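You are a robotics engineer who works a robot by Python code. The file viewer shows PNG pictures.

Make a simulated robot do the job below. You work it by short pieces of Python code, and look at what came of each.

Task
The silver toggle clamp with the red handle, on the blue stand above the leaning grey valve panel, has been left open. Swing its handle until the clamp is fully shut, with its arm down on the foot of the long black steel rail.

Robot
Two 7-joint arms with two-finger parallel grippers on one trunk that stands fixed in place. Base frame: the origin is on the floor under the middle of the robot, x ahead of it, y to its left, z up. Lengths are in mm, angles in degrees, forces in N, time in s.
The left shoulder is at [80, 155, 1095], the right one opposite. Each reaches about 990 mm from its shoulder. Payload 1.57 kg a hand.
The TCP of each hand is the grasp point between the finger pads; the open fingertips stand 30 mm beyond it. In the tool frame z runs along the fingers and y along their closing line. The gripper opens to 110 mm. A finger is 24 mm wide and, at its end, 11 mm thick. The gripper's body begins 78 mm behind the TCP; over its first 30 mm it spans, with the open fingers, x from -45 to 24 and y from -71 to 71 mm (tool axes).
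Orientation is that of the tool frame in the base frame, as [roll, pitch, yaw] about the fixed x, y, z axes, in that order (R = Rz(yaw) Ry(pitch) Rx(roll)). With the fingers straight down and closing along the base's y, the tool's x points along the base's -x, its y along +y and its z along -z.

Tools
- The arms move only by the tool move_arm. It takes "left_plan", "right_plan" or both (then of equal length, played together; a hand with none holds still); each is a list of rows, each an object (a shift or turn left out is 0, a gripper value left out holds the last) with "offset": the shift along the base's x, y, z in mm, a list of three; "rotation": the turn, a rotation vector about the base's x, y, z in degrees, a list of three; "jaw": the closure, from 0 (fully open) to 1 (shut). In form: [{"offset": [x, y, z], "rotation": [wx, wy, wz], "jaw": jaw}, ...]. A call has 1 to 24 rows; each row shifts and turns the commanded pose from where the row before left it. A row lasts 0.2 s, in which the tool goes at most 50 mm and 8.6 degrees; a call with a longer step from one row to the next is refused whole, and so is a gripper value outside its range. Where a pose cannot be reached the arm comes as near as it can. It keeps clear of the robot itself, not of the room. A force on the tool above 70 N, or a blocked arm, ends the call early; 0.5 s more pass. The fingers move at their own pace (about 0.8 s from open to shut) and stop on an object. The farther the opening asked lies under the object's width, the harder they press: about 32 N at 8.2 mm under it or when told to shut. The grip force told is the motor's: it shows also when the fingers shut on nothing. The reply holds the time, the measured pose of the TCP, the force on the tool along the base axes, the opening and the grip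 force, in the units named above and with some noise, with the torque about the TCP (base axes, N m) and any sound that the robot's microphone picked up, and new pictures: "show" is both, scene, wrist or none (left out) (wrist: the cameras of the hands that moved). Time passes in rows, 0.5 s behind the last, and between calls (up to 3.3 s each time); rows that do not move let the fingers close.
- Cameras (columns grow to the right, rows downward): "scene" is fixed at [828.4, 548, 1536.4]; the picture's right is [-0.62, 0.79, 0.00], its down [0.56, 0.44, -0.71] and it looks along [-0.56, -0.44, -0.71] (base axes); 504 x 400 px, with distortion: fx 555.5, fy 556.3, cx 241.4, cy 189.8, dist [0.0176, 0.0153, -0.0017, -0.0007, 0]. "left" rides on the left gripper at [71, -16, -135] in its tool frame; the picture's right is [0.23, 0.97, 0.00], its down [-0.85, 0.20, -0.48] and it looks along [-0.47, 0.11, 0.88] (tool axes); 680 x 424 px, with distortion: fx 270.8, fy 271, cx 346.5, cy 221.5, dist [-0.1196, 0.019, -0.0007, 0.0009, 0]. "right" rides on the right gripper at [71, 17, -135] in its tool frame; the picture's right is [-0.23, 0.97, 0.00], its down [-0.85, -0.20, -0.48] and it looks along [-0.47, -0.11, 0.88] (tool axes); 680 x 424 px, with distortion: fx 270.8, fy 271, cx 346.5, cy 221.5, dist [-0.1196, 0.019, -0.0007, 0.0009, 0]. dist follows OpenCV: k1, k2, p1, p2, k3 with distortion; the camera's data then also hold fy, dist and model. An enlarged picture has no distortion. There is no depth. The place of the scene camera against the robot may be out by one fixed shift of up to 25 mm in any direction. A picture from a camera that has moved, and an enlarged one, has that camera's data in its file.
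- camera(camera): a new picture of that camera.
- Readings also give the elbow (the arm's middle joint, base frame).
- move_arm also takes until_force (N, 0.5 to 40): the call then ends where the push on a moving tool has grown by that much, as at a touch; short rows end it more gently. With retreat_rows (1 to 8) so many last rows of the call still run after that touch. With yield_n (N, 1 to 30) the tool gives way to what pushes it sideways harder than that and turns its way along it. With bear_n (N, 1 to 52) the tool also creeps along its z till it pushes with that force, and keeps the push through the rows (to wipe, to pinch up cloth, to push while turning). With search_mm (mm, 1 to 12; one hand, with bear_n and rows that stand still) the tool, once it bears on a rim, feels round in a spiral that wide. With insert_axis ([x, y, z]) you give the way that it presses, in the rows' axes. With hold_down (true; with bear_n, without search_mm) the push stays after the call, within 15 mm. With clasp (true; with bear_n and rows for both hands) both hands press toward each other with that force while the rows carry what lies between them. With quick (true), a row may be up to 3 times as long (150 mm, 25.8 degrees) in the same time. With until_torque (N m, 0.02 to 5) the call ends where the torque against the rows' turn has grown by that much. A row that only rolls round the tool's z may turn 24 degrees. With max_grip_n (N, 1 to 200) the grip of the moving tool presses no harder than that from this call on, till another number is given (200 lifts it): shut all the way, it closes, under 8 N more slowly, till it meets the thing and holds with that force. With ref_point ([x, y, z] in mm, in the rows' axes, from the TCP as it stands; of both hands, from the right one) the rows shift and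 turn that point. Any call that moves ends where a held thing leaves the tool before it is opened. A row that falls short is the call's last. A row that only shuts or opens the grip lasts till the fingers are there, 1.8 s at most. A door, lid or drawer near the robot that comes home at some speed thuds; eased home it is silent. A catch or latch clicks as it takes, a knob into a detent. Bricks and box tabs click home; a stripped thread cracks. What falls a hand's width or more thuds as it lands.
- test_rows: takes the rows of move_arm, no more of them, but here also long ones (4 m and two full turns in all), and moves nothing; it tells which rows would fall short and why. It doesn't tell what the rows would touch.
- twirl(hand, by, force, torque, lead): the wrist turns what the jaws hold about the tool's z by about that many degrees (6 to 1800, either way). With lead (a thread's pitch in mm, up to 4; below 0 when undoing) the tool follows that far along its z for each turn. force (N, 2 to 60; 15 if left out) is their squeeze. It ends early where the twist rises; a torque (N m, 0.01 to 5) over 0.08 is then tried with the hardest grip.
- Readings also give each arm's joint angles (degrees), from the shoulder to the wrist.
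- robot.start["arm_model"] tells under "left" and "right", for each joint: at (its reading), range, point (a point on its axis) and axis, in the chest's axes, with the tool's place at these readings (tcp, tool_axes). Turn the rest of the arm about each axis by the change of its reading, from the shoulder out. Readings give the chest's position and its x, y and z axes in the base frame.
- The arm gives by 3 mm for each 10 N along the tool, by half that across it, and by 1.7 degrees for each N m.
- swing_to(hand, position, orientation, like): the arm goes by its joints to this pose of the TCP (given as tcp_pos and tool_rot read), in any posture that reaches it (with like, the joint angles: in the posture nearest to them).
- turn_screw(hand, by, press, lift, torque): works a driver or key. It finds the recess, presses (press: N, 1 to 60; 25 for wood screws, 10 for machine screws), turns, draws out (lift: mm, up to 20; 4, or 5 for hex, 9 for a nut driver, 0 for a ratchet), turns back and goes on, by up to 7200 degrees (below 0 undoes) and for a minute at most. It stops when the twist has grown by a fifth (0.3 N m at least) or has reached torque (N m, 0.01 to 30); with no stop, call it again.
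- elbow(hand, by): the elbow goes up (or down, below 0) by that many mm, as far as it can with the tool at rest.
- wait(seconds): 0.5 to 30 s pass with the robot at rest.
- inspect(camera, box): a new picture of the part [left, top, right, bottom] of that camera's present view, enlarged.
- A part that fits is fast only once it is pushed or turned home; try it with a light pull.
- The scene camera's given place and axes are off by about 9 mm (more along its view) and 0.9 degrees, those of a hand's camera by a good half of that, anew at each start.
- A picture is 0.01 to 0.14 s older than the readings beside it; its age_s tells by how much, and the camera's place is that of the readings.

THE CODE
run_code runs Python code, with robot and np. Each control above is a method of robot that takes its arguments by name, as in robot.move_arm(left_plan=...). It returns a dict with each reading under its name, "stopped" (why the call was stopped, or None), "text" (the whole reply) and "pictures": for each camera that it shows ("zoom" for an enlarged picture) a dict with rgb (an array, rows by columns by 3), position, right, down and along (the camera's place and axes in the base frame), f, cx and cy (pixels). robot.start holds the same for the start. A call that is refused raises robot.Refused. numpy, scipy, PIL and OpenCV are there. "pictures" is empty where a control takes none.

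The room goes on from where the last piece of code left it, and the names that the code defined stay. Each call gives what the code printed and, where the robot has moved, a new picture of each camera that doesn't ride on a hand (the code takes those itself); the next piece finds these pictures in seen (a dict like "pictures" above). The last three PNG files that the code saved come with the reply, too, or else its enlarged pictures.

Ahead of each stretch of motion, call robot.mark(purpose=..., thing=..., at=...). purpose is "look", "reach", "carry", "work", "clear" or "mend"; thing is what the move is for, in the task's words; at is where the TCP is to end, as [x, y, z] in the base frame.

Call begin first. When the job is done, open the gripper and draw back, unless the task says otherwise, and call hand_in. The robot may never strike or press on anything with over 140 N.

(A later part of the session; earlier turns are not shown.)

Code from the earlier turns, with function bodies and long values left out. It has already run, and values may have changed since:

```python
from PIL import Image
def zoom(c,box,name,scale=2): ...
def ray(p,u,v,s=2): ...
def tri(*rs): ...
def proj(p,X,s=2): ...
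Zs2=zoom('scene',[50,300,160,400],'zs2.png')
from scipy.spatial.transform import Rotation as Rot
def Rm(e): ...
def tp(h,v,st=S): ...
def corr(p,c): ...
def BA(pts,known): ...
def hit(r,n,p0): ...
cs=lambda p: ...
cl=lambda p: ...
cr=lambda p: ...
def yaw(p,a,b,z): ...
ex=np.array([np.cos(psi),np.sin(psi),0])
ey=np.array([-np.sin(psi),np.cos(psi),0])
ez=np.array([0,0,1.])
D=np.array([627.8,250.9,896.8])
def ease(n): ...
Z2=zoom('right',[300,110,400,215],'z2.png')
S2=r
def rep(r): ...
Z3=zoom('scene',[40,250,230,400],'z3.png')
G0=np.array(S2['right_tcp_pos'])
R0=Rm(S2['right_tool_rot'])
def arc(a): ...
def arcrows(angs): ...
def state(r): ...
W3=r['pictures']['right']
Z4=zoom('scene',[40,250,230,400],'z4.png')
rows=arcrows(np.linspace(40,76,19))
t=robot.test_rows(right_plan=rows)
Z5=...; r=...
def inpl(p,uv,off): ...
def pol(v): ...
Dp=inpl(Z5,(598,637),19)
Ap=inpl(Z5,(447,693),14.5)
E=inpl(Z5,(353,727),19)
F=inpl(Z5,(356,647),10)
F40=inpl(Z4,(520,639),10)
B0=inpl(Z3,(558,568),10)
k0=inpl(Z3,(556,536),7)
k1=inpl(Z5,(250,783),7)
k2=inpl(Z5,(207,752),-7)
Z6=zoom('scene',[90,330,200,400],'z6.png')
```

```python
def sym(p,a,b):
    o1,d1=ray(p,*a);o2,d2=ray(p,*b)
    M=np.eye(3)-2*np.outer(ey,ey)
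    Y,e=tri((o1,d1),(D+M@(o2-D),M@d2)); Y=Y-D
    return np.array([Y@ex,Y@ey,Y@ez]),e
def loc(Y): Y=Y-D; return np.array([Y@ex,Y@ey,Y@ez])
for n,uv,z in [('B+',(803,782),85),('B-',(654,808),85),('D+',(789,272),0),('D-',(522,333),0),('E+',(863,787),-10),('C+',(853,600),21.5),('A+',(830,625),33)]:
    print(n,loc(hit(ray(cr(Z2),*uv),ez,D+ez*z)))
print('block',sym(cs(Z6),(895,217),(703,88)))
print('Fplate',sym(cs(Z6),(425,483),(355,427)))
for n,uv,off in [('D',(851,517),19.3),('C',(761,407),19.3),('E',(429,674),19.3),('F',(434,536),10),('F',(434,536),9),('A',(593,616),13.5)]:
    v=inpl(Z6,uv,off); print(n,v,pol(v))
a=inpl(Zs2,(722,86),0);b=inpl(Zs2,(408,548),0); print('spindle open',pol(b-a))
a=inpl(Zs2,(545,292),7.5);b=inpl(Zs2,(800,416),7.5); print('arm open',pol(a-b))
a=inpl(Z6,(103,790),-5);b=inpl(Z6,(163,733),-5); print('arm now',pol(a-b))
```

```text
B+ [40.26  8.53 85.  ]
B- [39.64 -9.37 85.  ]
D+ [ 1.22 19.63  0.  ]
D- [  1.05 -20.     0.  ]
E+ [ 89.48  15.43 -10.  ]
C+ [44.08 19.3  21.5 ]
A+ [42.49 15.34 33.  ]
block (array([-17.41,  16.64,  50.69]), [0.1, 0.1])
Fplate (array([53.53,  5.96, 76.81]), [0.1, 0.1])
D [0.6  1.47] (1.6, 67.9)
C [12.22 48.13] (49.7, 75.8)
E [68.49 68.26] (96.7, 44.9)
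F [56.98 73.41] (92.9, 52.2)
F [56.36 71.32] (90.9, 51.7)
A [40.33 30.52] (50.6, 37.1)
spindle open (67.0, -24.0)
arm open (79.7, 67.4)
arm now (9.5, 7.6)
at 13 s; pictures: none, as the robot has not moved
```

```python
angs=np.linspace(51.8,61.5,9)
er=(arc(55)-D)/np.linalg.norm(arc(55)-D)
rows=[{'offset':list(arc(b)-arc(a)-er*1.4/8)} for a,b in zip(angs[:-1],angs[1:])]
robot.mark(purpose='work',thing='red handle of the toggle clamp',at=[float(v) for v in arc(61)])
r=robot.move_arm(right_plan=rows,show='wrist'); S5=r; rep(r); state(r)
Z8=zoom('scene',[70,250,260,400],'z8.png')
Z9=zoom('scene',[90,330,200,400],'z9.png')
Z10=zoom('right',[280,90,410,260],'z10.png')
```

```text
t: 15.2
right_tcp_pos: [542.0, 247.4, 956.8]
right_tool_rot: [178.9, 63.7, -179.2]
right_contact_force: [19.3, -3.1, 28.9]
right_torque: [0.09, -0.11, 0.06]
right_width: 27.5
right_grasp_force: 32.4
right_joint angles: [-32.5, 54.5, 31.9, 115.0, -119.2, 77.8, 142.9]
right_elbow: [355.1, 7.6, 1328.9]
right joints allow a turn about the tool's z of: [60.0, -330.0] | stopped: None
arc 53.1 tool 63.5 radius 104.8 Ft -34.7 Fr 0.8 Fy -3.7 T 0.11 hingeT -3.52
z8.png {'position': array([ 828.4,  548. , 1536.4]), 'right': array([-0.62,  0.79,  0.  ]), 'down': array([ 0.56,  0.44, -0.71]), 'along': array([-0.56, -0.44, -0.71]), 'f': 1468.3, 'cx': 453.3, 'cy': -159.0, 'age_s': 0.035} (396, 504, 3)
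z9.png {'position': array([ 828.4,  548. , 1536.4]), 'right': array([-0.62,  0.79,  0.  ]), 'down': array([ 0.56,  0.44, -0.71]), 'along': array([-0.56, -0.44, -0.71]), 'f': 2551.8, 'cx': 693.6, 'cy': -570.5, 'age_s': 0.035} (396, 504, 3)
z10.png {'position': array([388.9, 260. , 951.2]), 'right': array([0.07, 0.97, 0.21]), 'down': array([-0.04, -0.21,  0.98]), 'along': array([ 1.  , -0.08,  0.03]), 'f': 654.4, 'cx': 343.9, 'cy': 329.2, 'age_s': 0.022} (423, 680, 3)
at 15 s; pictures: scene, z8.png, z9.png, z10.png
```

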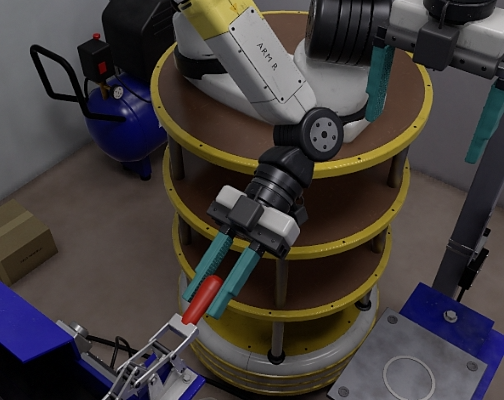

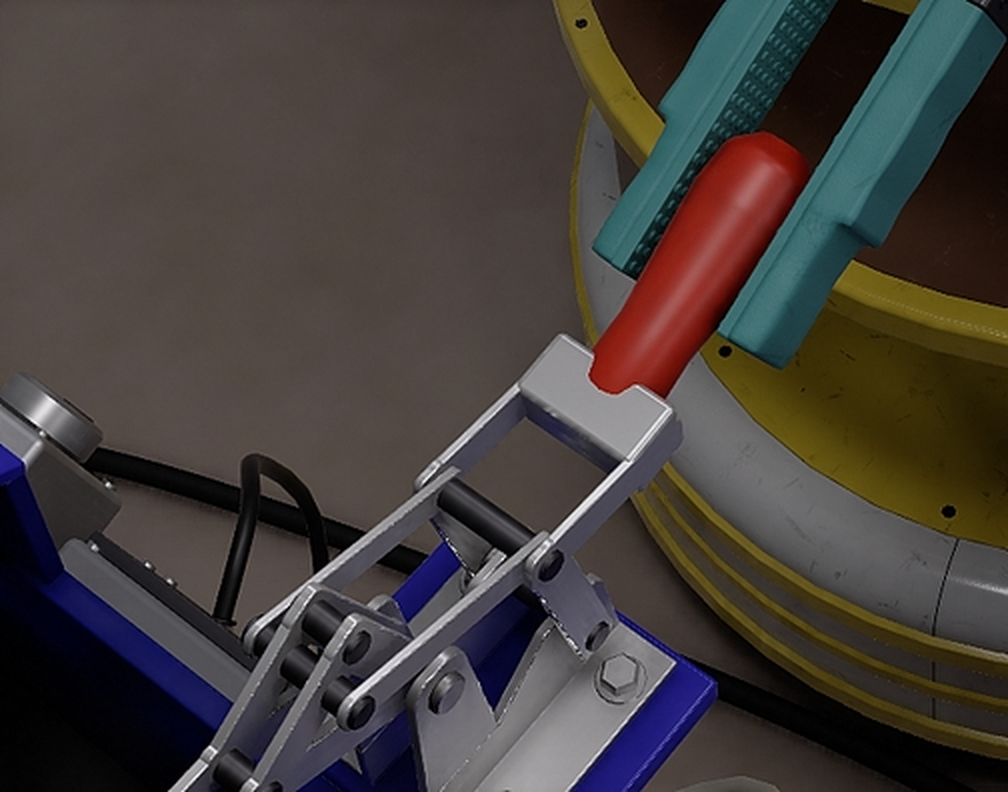

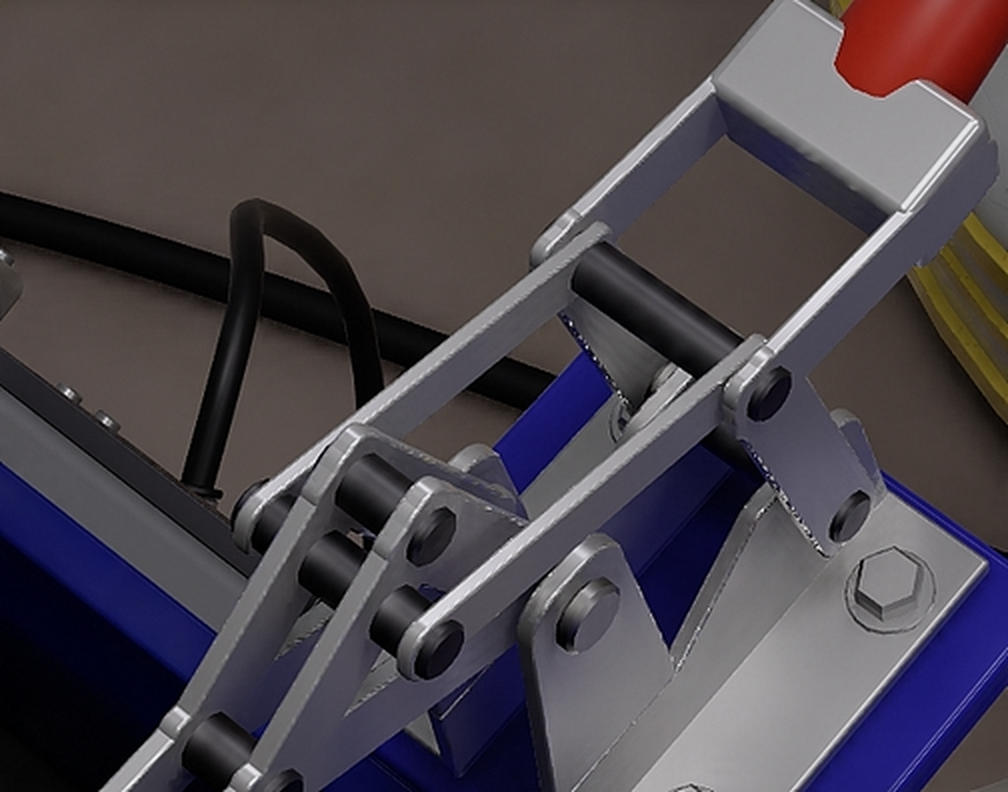

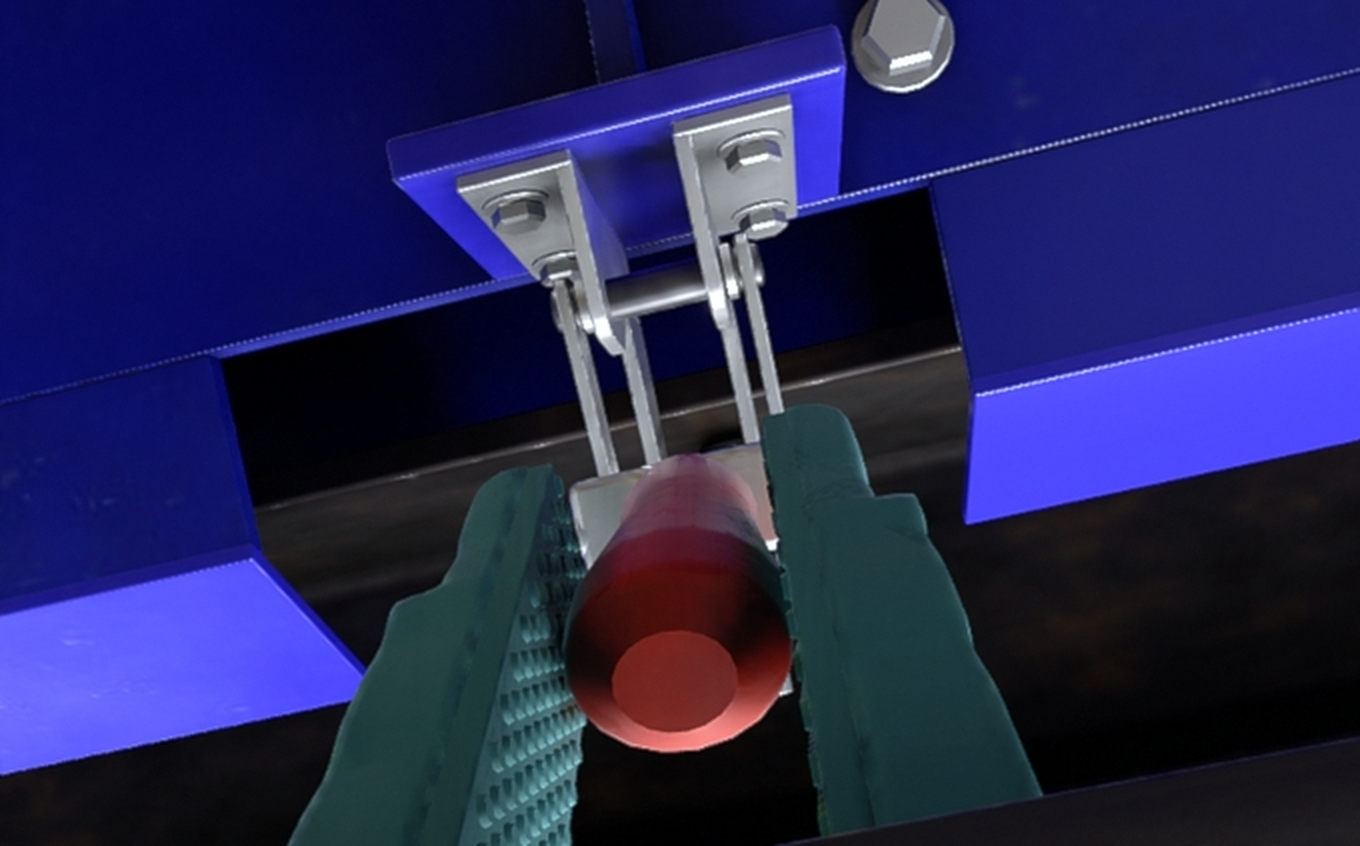

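```python
er=(arc(57)-D)/np.linalg.norm(arc(57)-D); et=np.cross(-ey,er); print(et)
rows=[{'offset':list(et*2.0)} for i in range(4)]
r=robot.move_arm(right_plan=rows,show='wrist'); S6=r; rep(r); state(r)
Z8=zoom('scene',[70,250,260,400],'z8.png')
Z11=zoom('scene',[90,330,200,400],'z11.png')
Z12=zoom('right',[280,90,410,260],'z12.png')
```

```text
[-0.52 -0.02 -0.86]
t: 16.4
right_tcp_pos: [535.0, 246.8, 945.5]
right_tool_rot: [179.9, 63.1, -178.5]
right_contact_force: [13.4, -4.5, 22.1]
right_torque: [-0.16, -0.11, 0.22]
right_width: 27.5
right_grasp_force: 32.1
right_joint angles: [-33.0, 55.5, 31.7, 115.4, -119.2, 78.3, 143.7]
right_elbow: [356.2, 14.1, 1316.1]
right joints allow a turn about the tool's z of: [60.0, -330.0] | stopped: None
arc 60.4 tool 62.9 radius 104.9 Ft -25.7 Fr -1.5 Fy -4.9 T 0.10 hingeT -2.59
z8.png {'position': array([ 828.4,  548. , 1536.4]), 'right': array([-0.62,  0.79,  0.  ]), 'down': array([ 0.56,  0.44, -0.71]), 'along': array([-0.56, -0.44, -0.71]), 'f': 1468.3, 'cx': 453.3, 'cy': -159.0, 'age_s': 0.033} (396, 504, 3)
z11.png {'position': array([ 828.4,  548. , 1536.4]), 'right': array([-0.62,  0.79,  0.  ]), 'down': array([ 0.56,  0.44, -0.71]), 'along': array([-0.56, -0.44, -0.71]), 'f': 2551.8, 'cx': 693.6, 'cy': -570.5, 'age_s': 0.033} (396, 504, 3)
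z12.png {'position': array([380.6, 258.8, 942.4]), 'right': array([0.07, 0.98, 0.2 ]), 'down': array([-0.04, -0.2 ,  0.98]), 'along': array([ 1.  , -0.08,  0.02]), 'f': 654.4, 'cx': 343.9, 'cy': 329.2, 'age_s': 0.02} (423, 680, 3)
at 16 s; pictures: scene, z8.png, z11.png, z12.png
```

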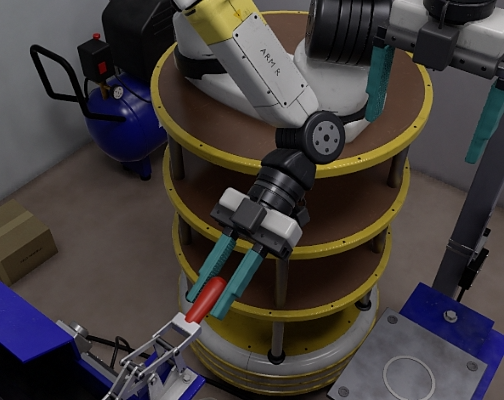

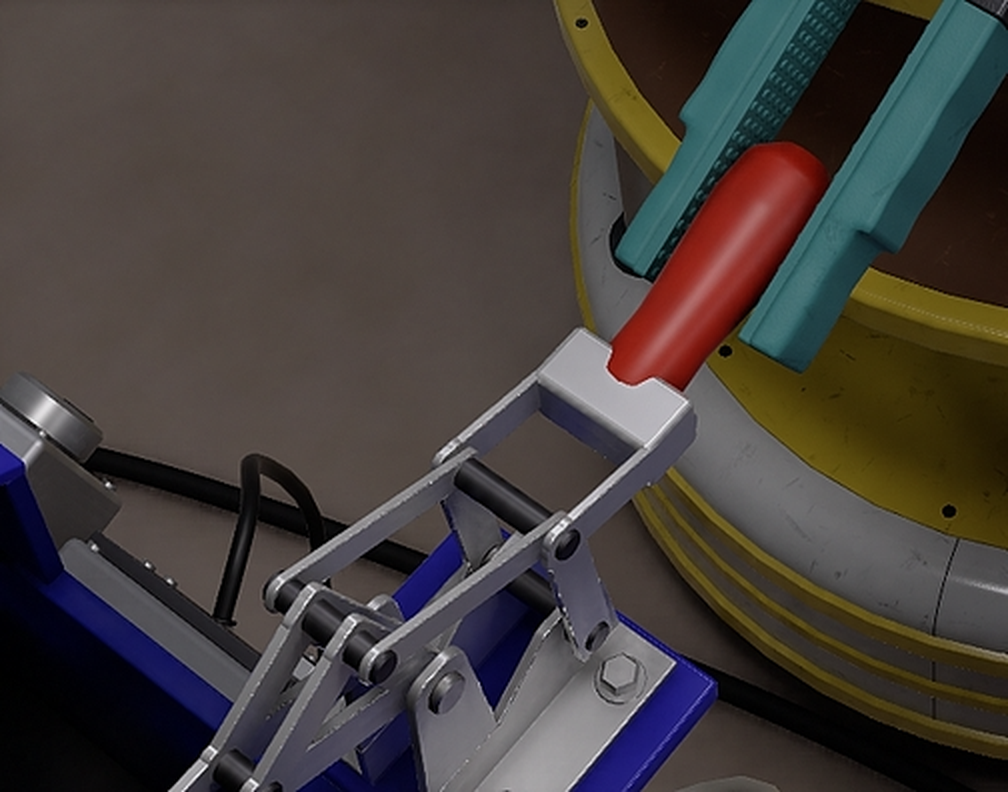

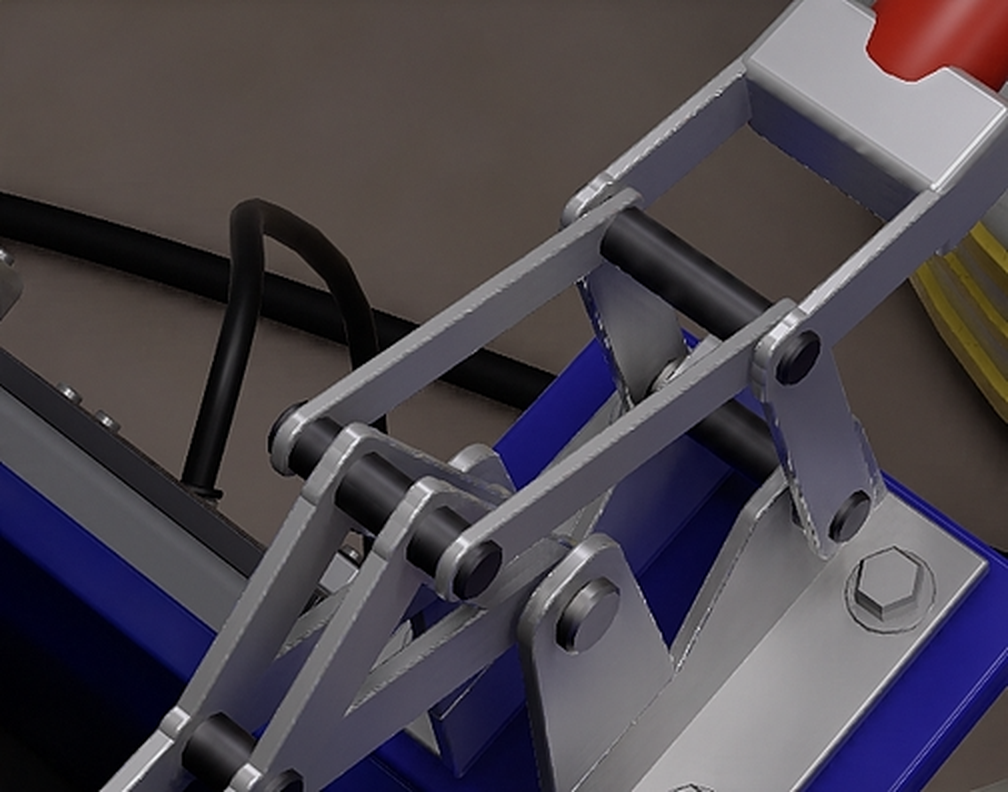

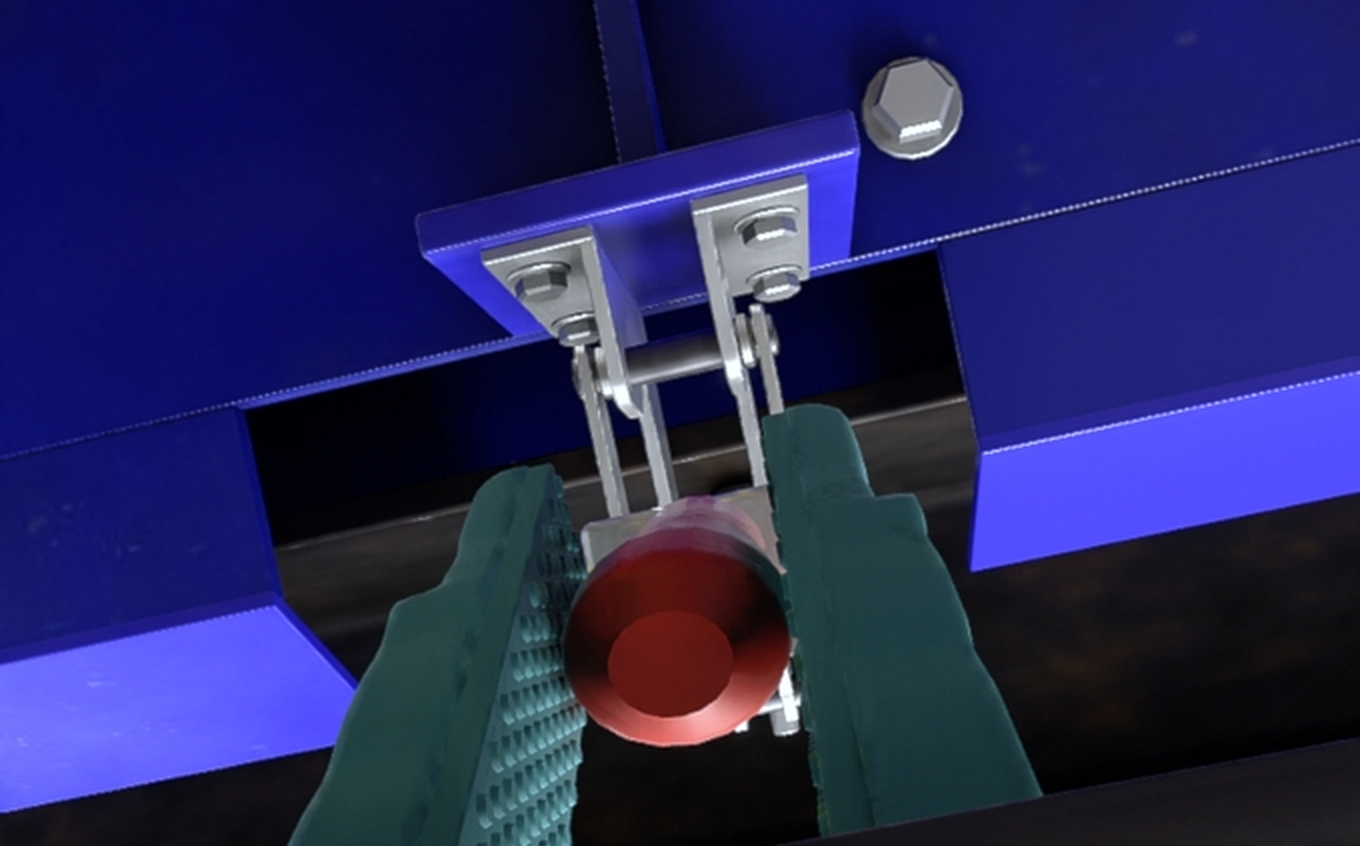

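```python
er=(arc(60)-D)/np.linalg.norm(arc(60)-D); et=np.cross(-ey,er)
rows=[{'offset':list(-et*5.5)},{'offset':list(-et*5.0)},{'jaw':0.55}]
P1=np.array([-50,-1.5,65.]);P2=np.array([-50,-105,115.])
ts=np.r_[0,np.cumsum(ease(9))]; B=[2*t*(1-t)*P1+t*t*P2 for t in ts]
for i in range(9):
    rows.append({'offset':list(B[i+1]-B[i]),'rotation':list(ey*15*(ts[i+1]**2-ts[i]**2)),'jaw':max(0,0.35-0.15*i)})
t=robot.test_rows(right_plan=rows); print(t['text'])
if 'every row' in t['text']:
    robot.mark(purpose='clear',thing='red handle of the toggle clamp',at=[float(v) for v in np.array(S6['right_tcp_pos'])+P2])
    r=robot.move_arm(right_plan=rows,show='wrist'); S7=r; rep(r)
    W7=r['pictures']['right']; Image.fromarray(W7['rgb']).resize((1360,848),Image.LANCZOS).save('w7.png')
    u,v=proj(cr(W7),[735,254,925],1)
    Z13=zoom('right',[int(u-55),int(v-40),int(u+65),int(v+40)],'z13.png')
    Z14=zoom('scene',[90,330,200,400],'z14.png')
```

```text
every row is in reach
t: 19.4
right_tcp_pos: [482.4, 141.8, 1059.3]
right_tool_rot: [179.9, 47.1, -178.4]
right_contact_force: [0.2, 0.9, -0.4]
right_torque: [0.02, -0.02, -0.01]
right_width: 109.7
right_grasp_force: 0.1
right_joint angles: [-15.1, 25.5, 45.9, 129.4, -92.4, 57.6, 123.0]
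right_elbow: [259.1, -132.8, 1446.4]
right joints allow a turn about the tool's z of: [50.0, -290.0] | stopped: None
z13.png {'position': array([ 334.3,  152.8, 1098.3]), 'right': array([0.12, 0.98, 0.17]), 'down': array([ 0.24, -0.19,  0.95]), 'along': array([ 0.96, -0.08, -0.26]), 'f': 1352.6, 'cx': -63.7, 'cy': 525.7, 'age_s': 0.015} (423, 680, 3)
z14.png {'position': array([ 828.4,  548. , 1536.4]), 'right': array([-0.62,  0.79,  0.  ]), 'down': array([ 0.56,  0.44, -0.71]), 'along': array([-0.56, -0.44, -0.71]), 'f': 2551.8, 'cx': 693.6, 'cy': -570.5, 'age_s': 0.027} (396, 504, 3)
at 19 s; pictures: scene, w7.png, z13.png, z14.png
```

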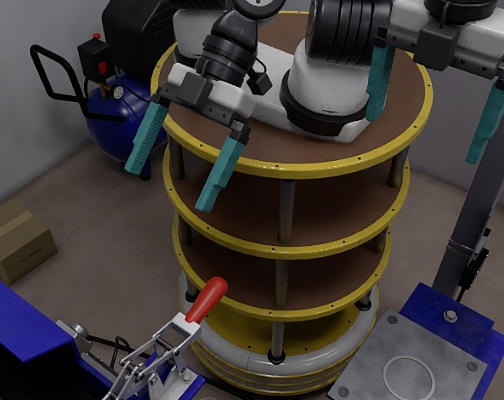

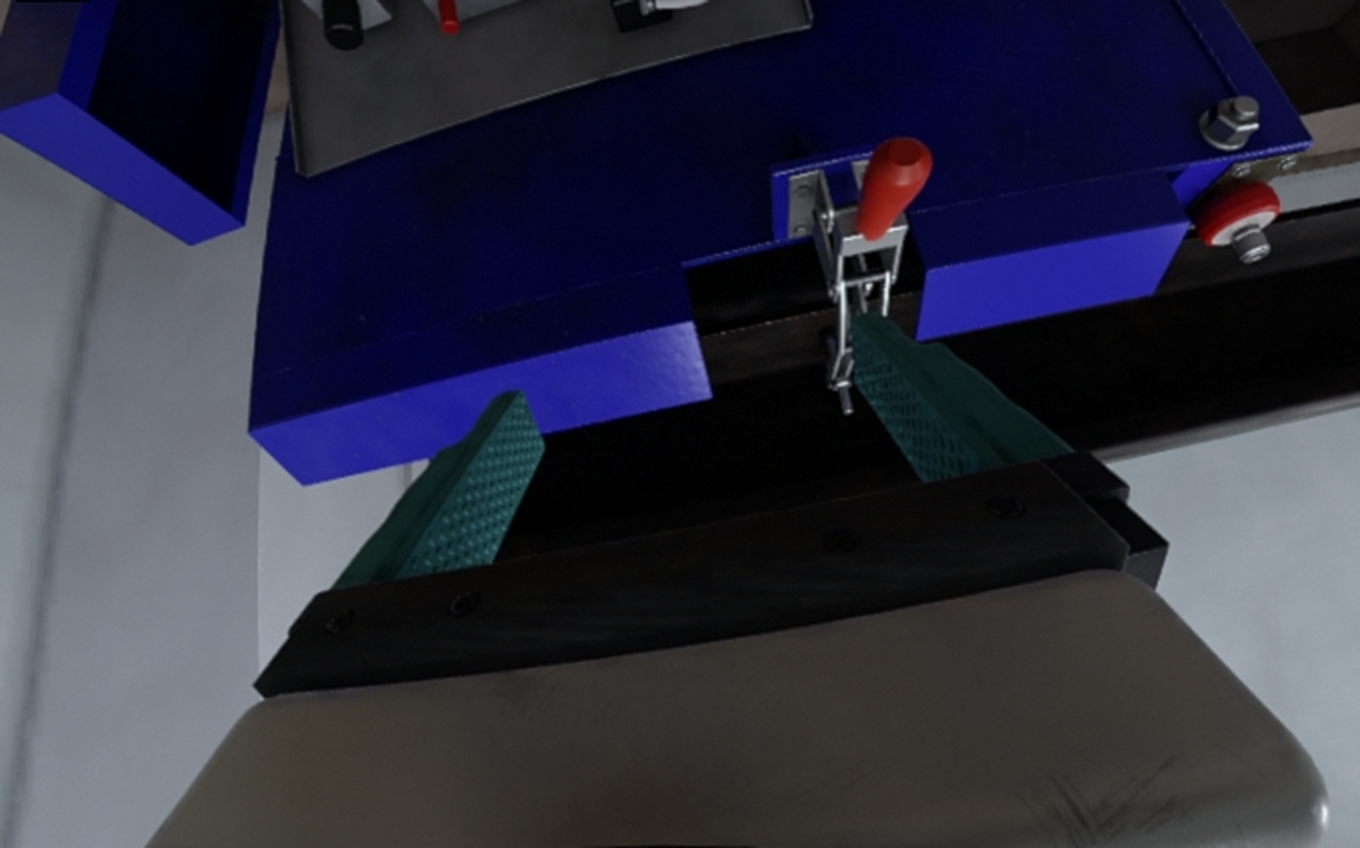

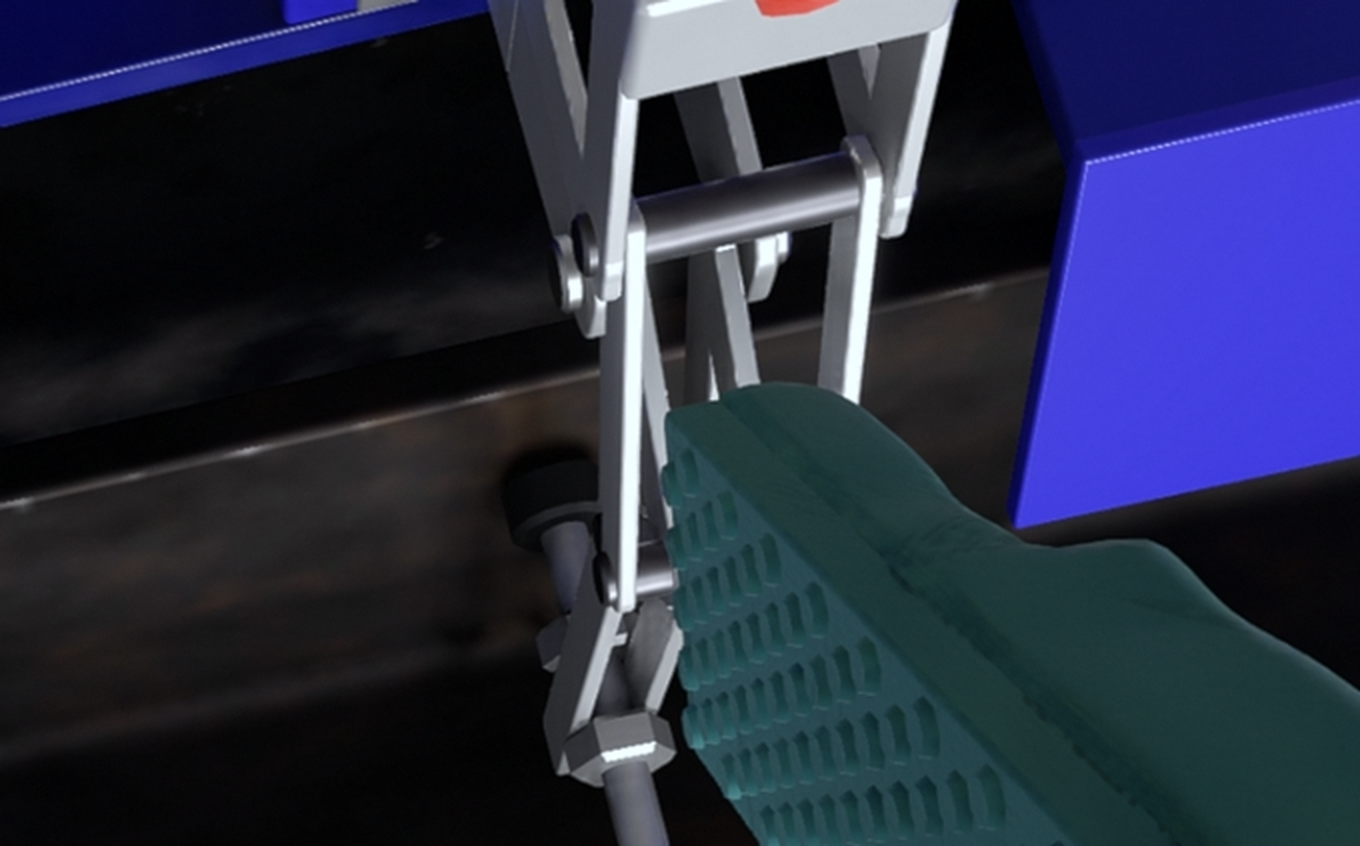

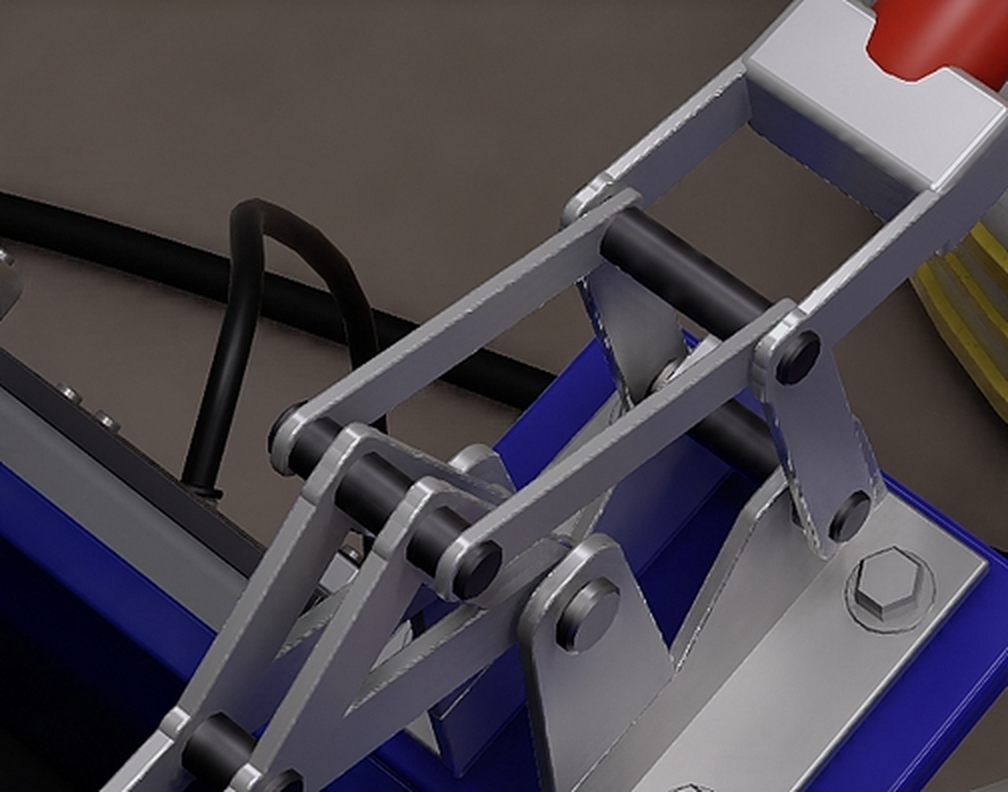

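Request:
hand_in()

```text
Handed in.
```

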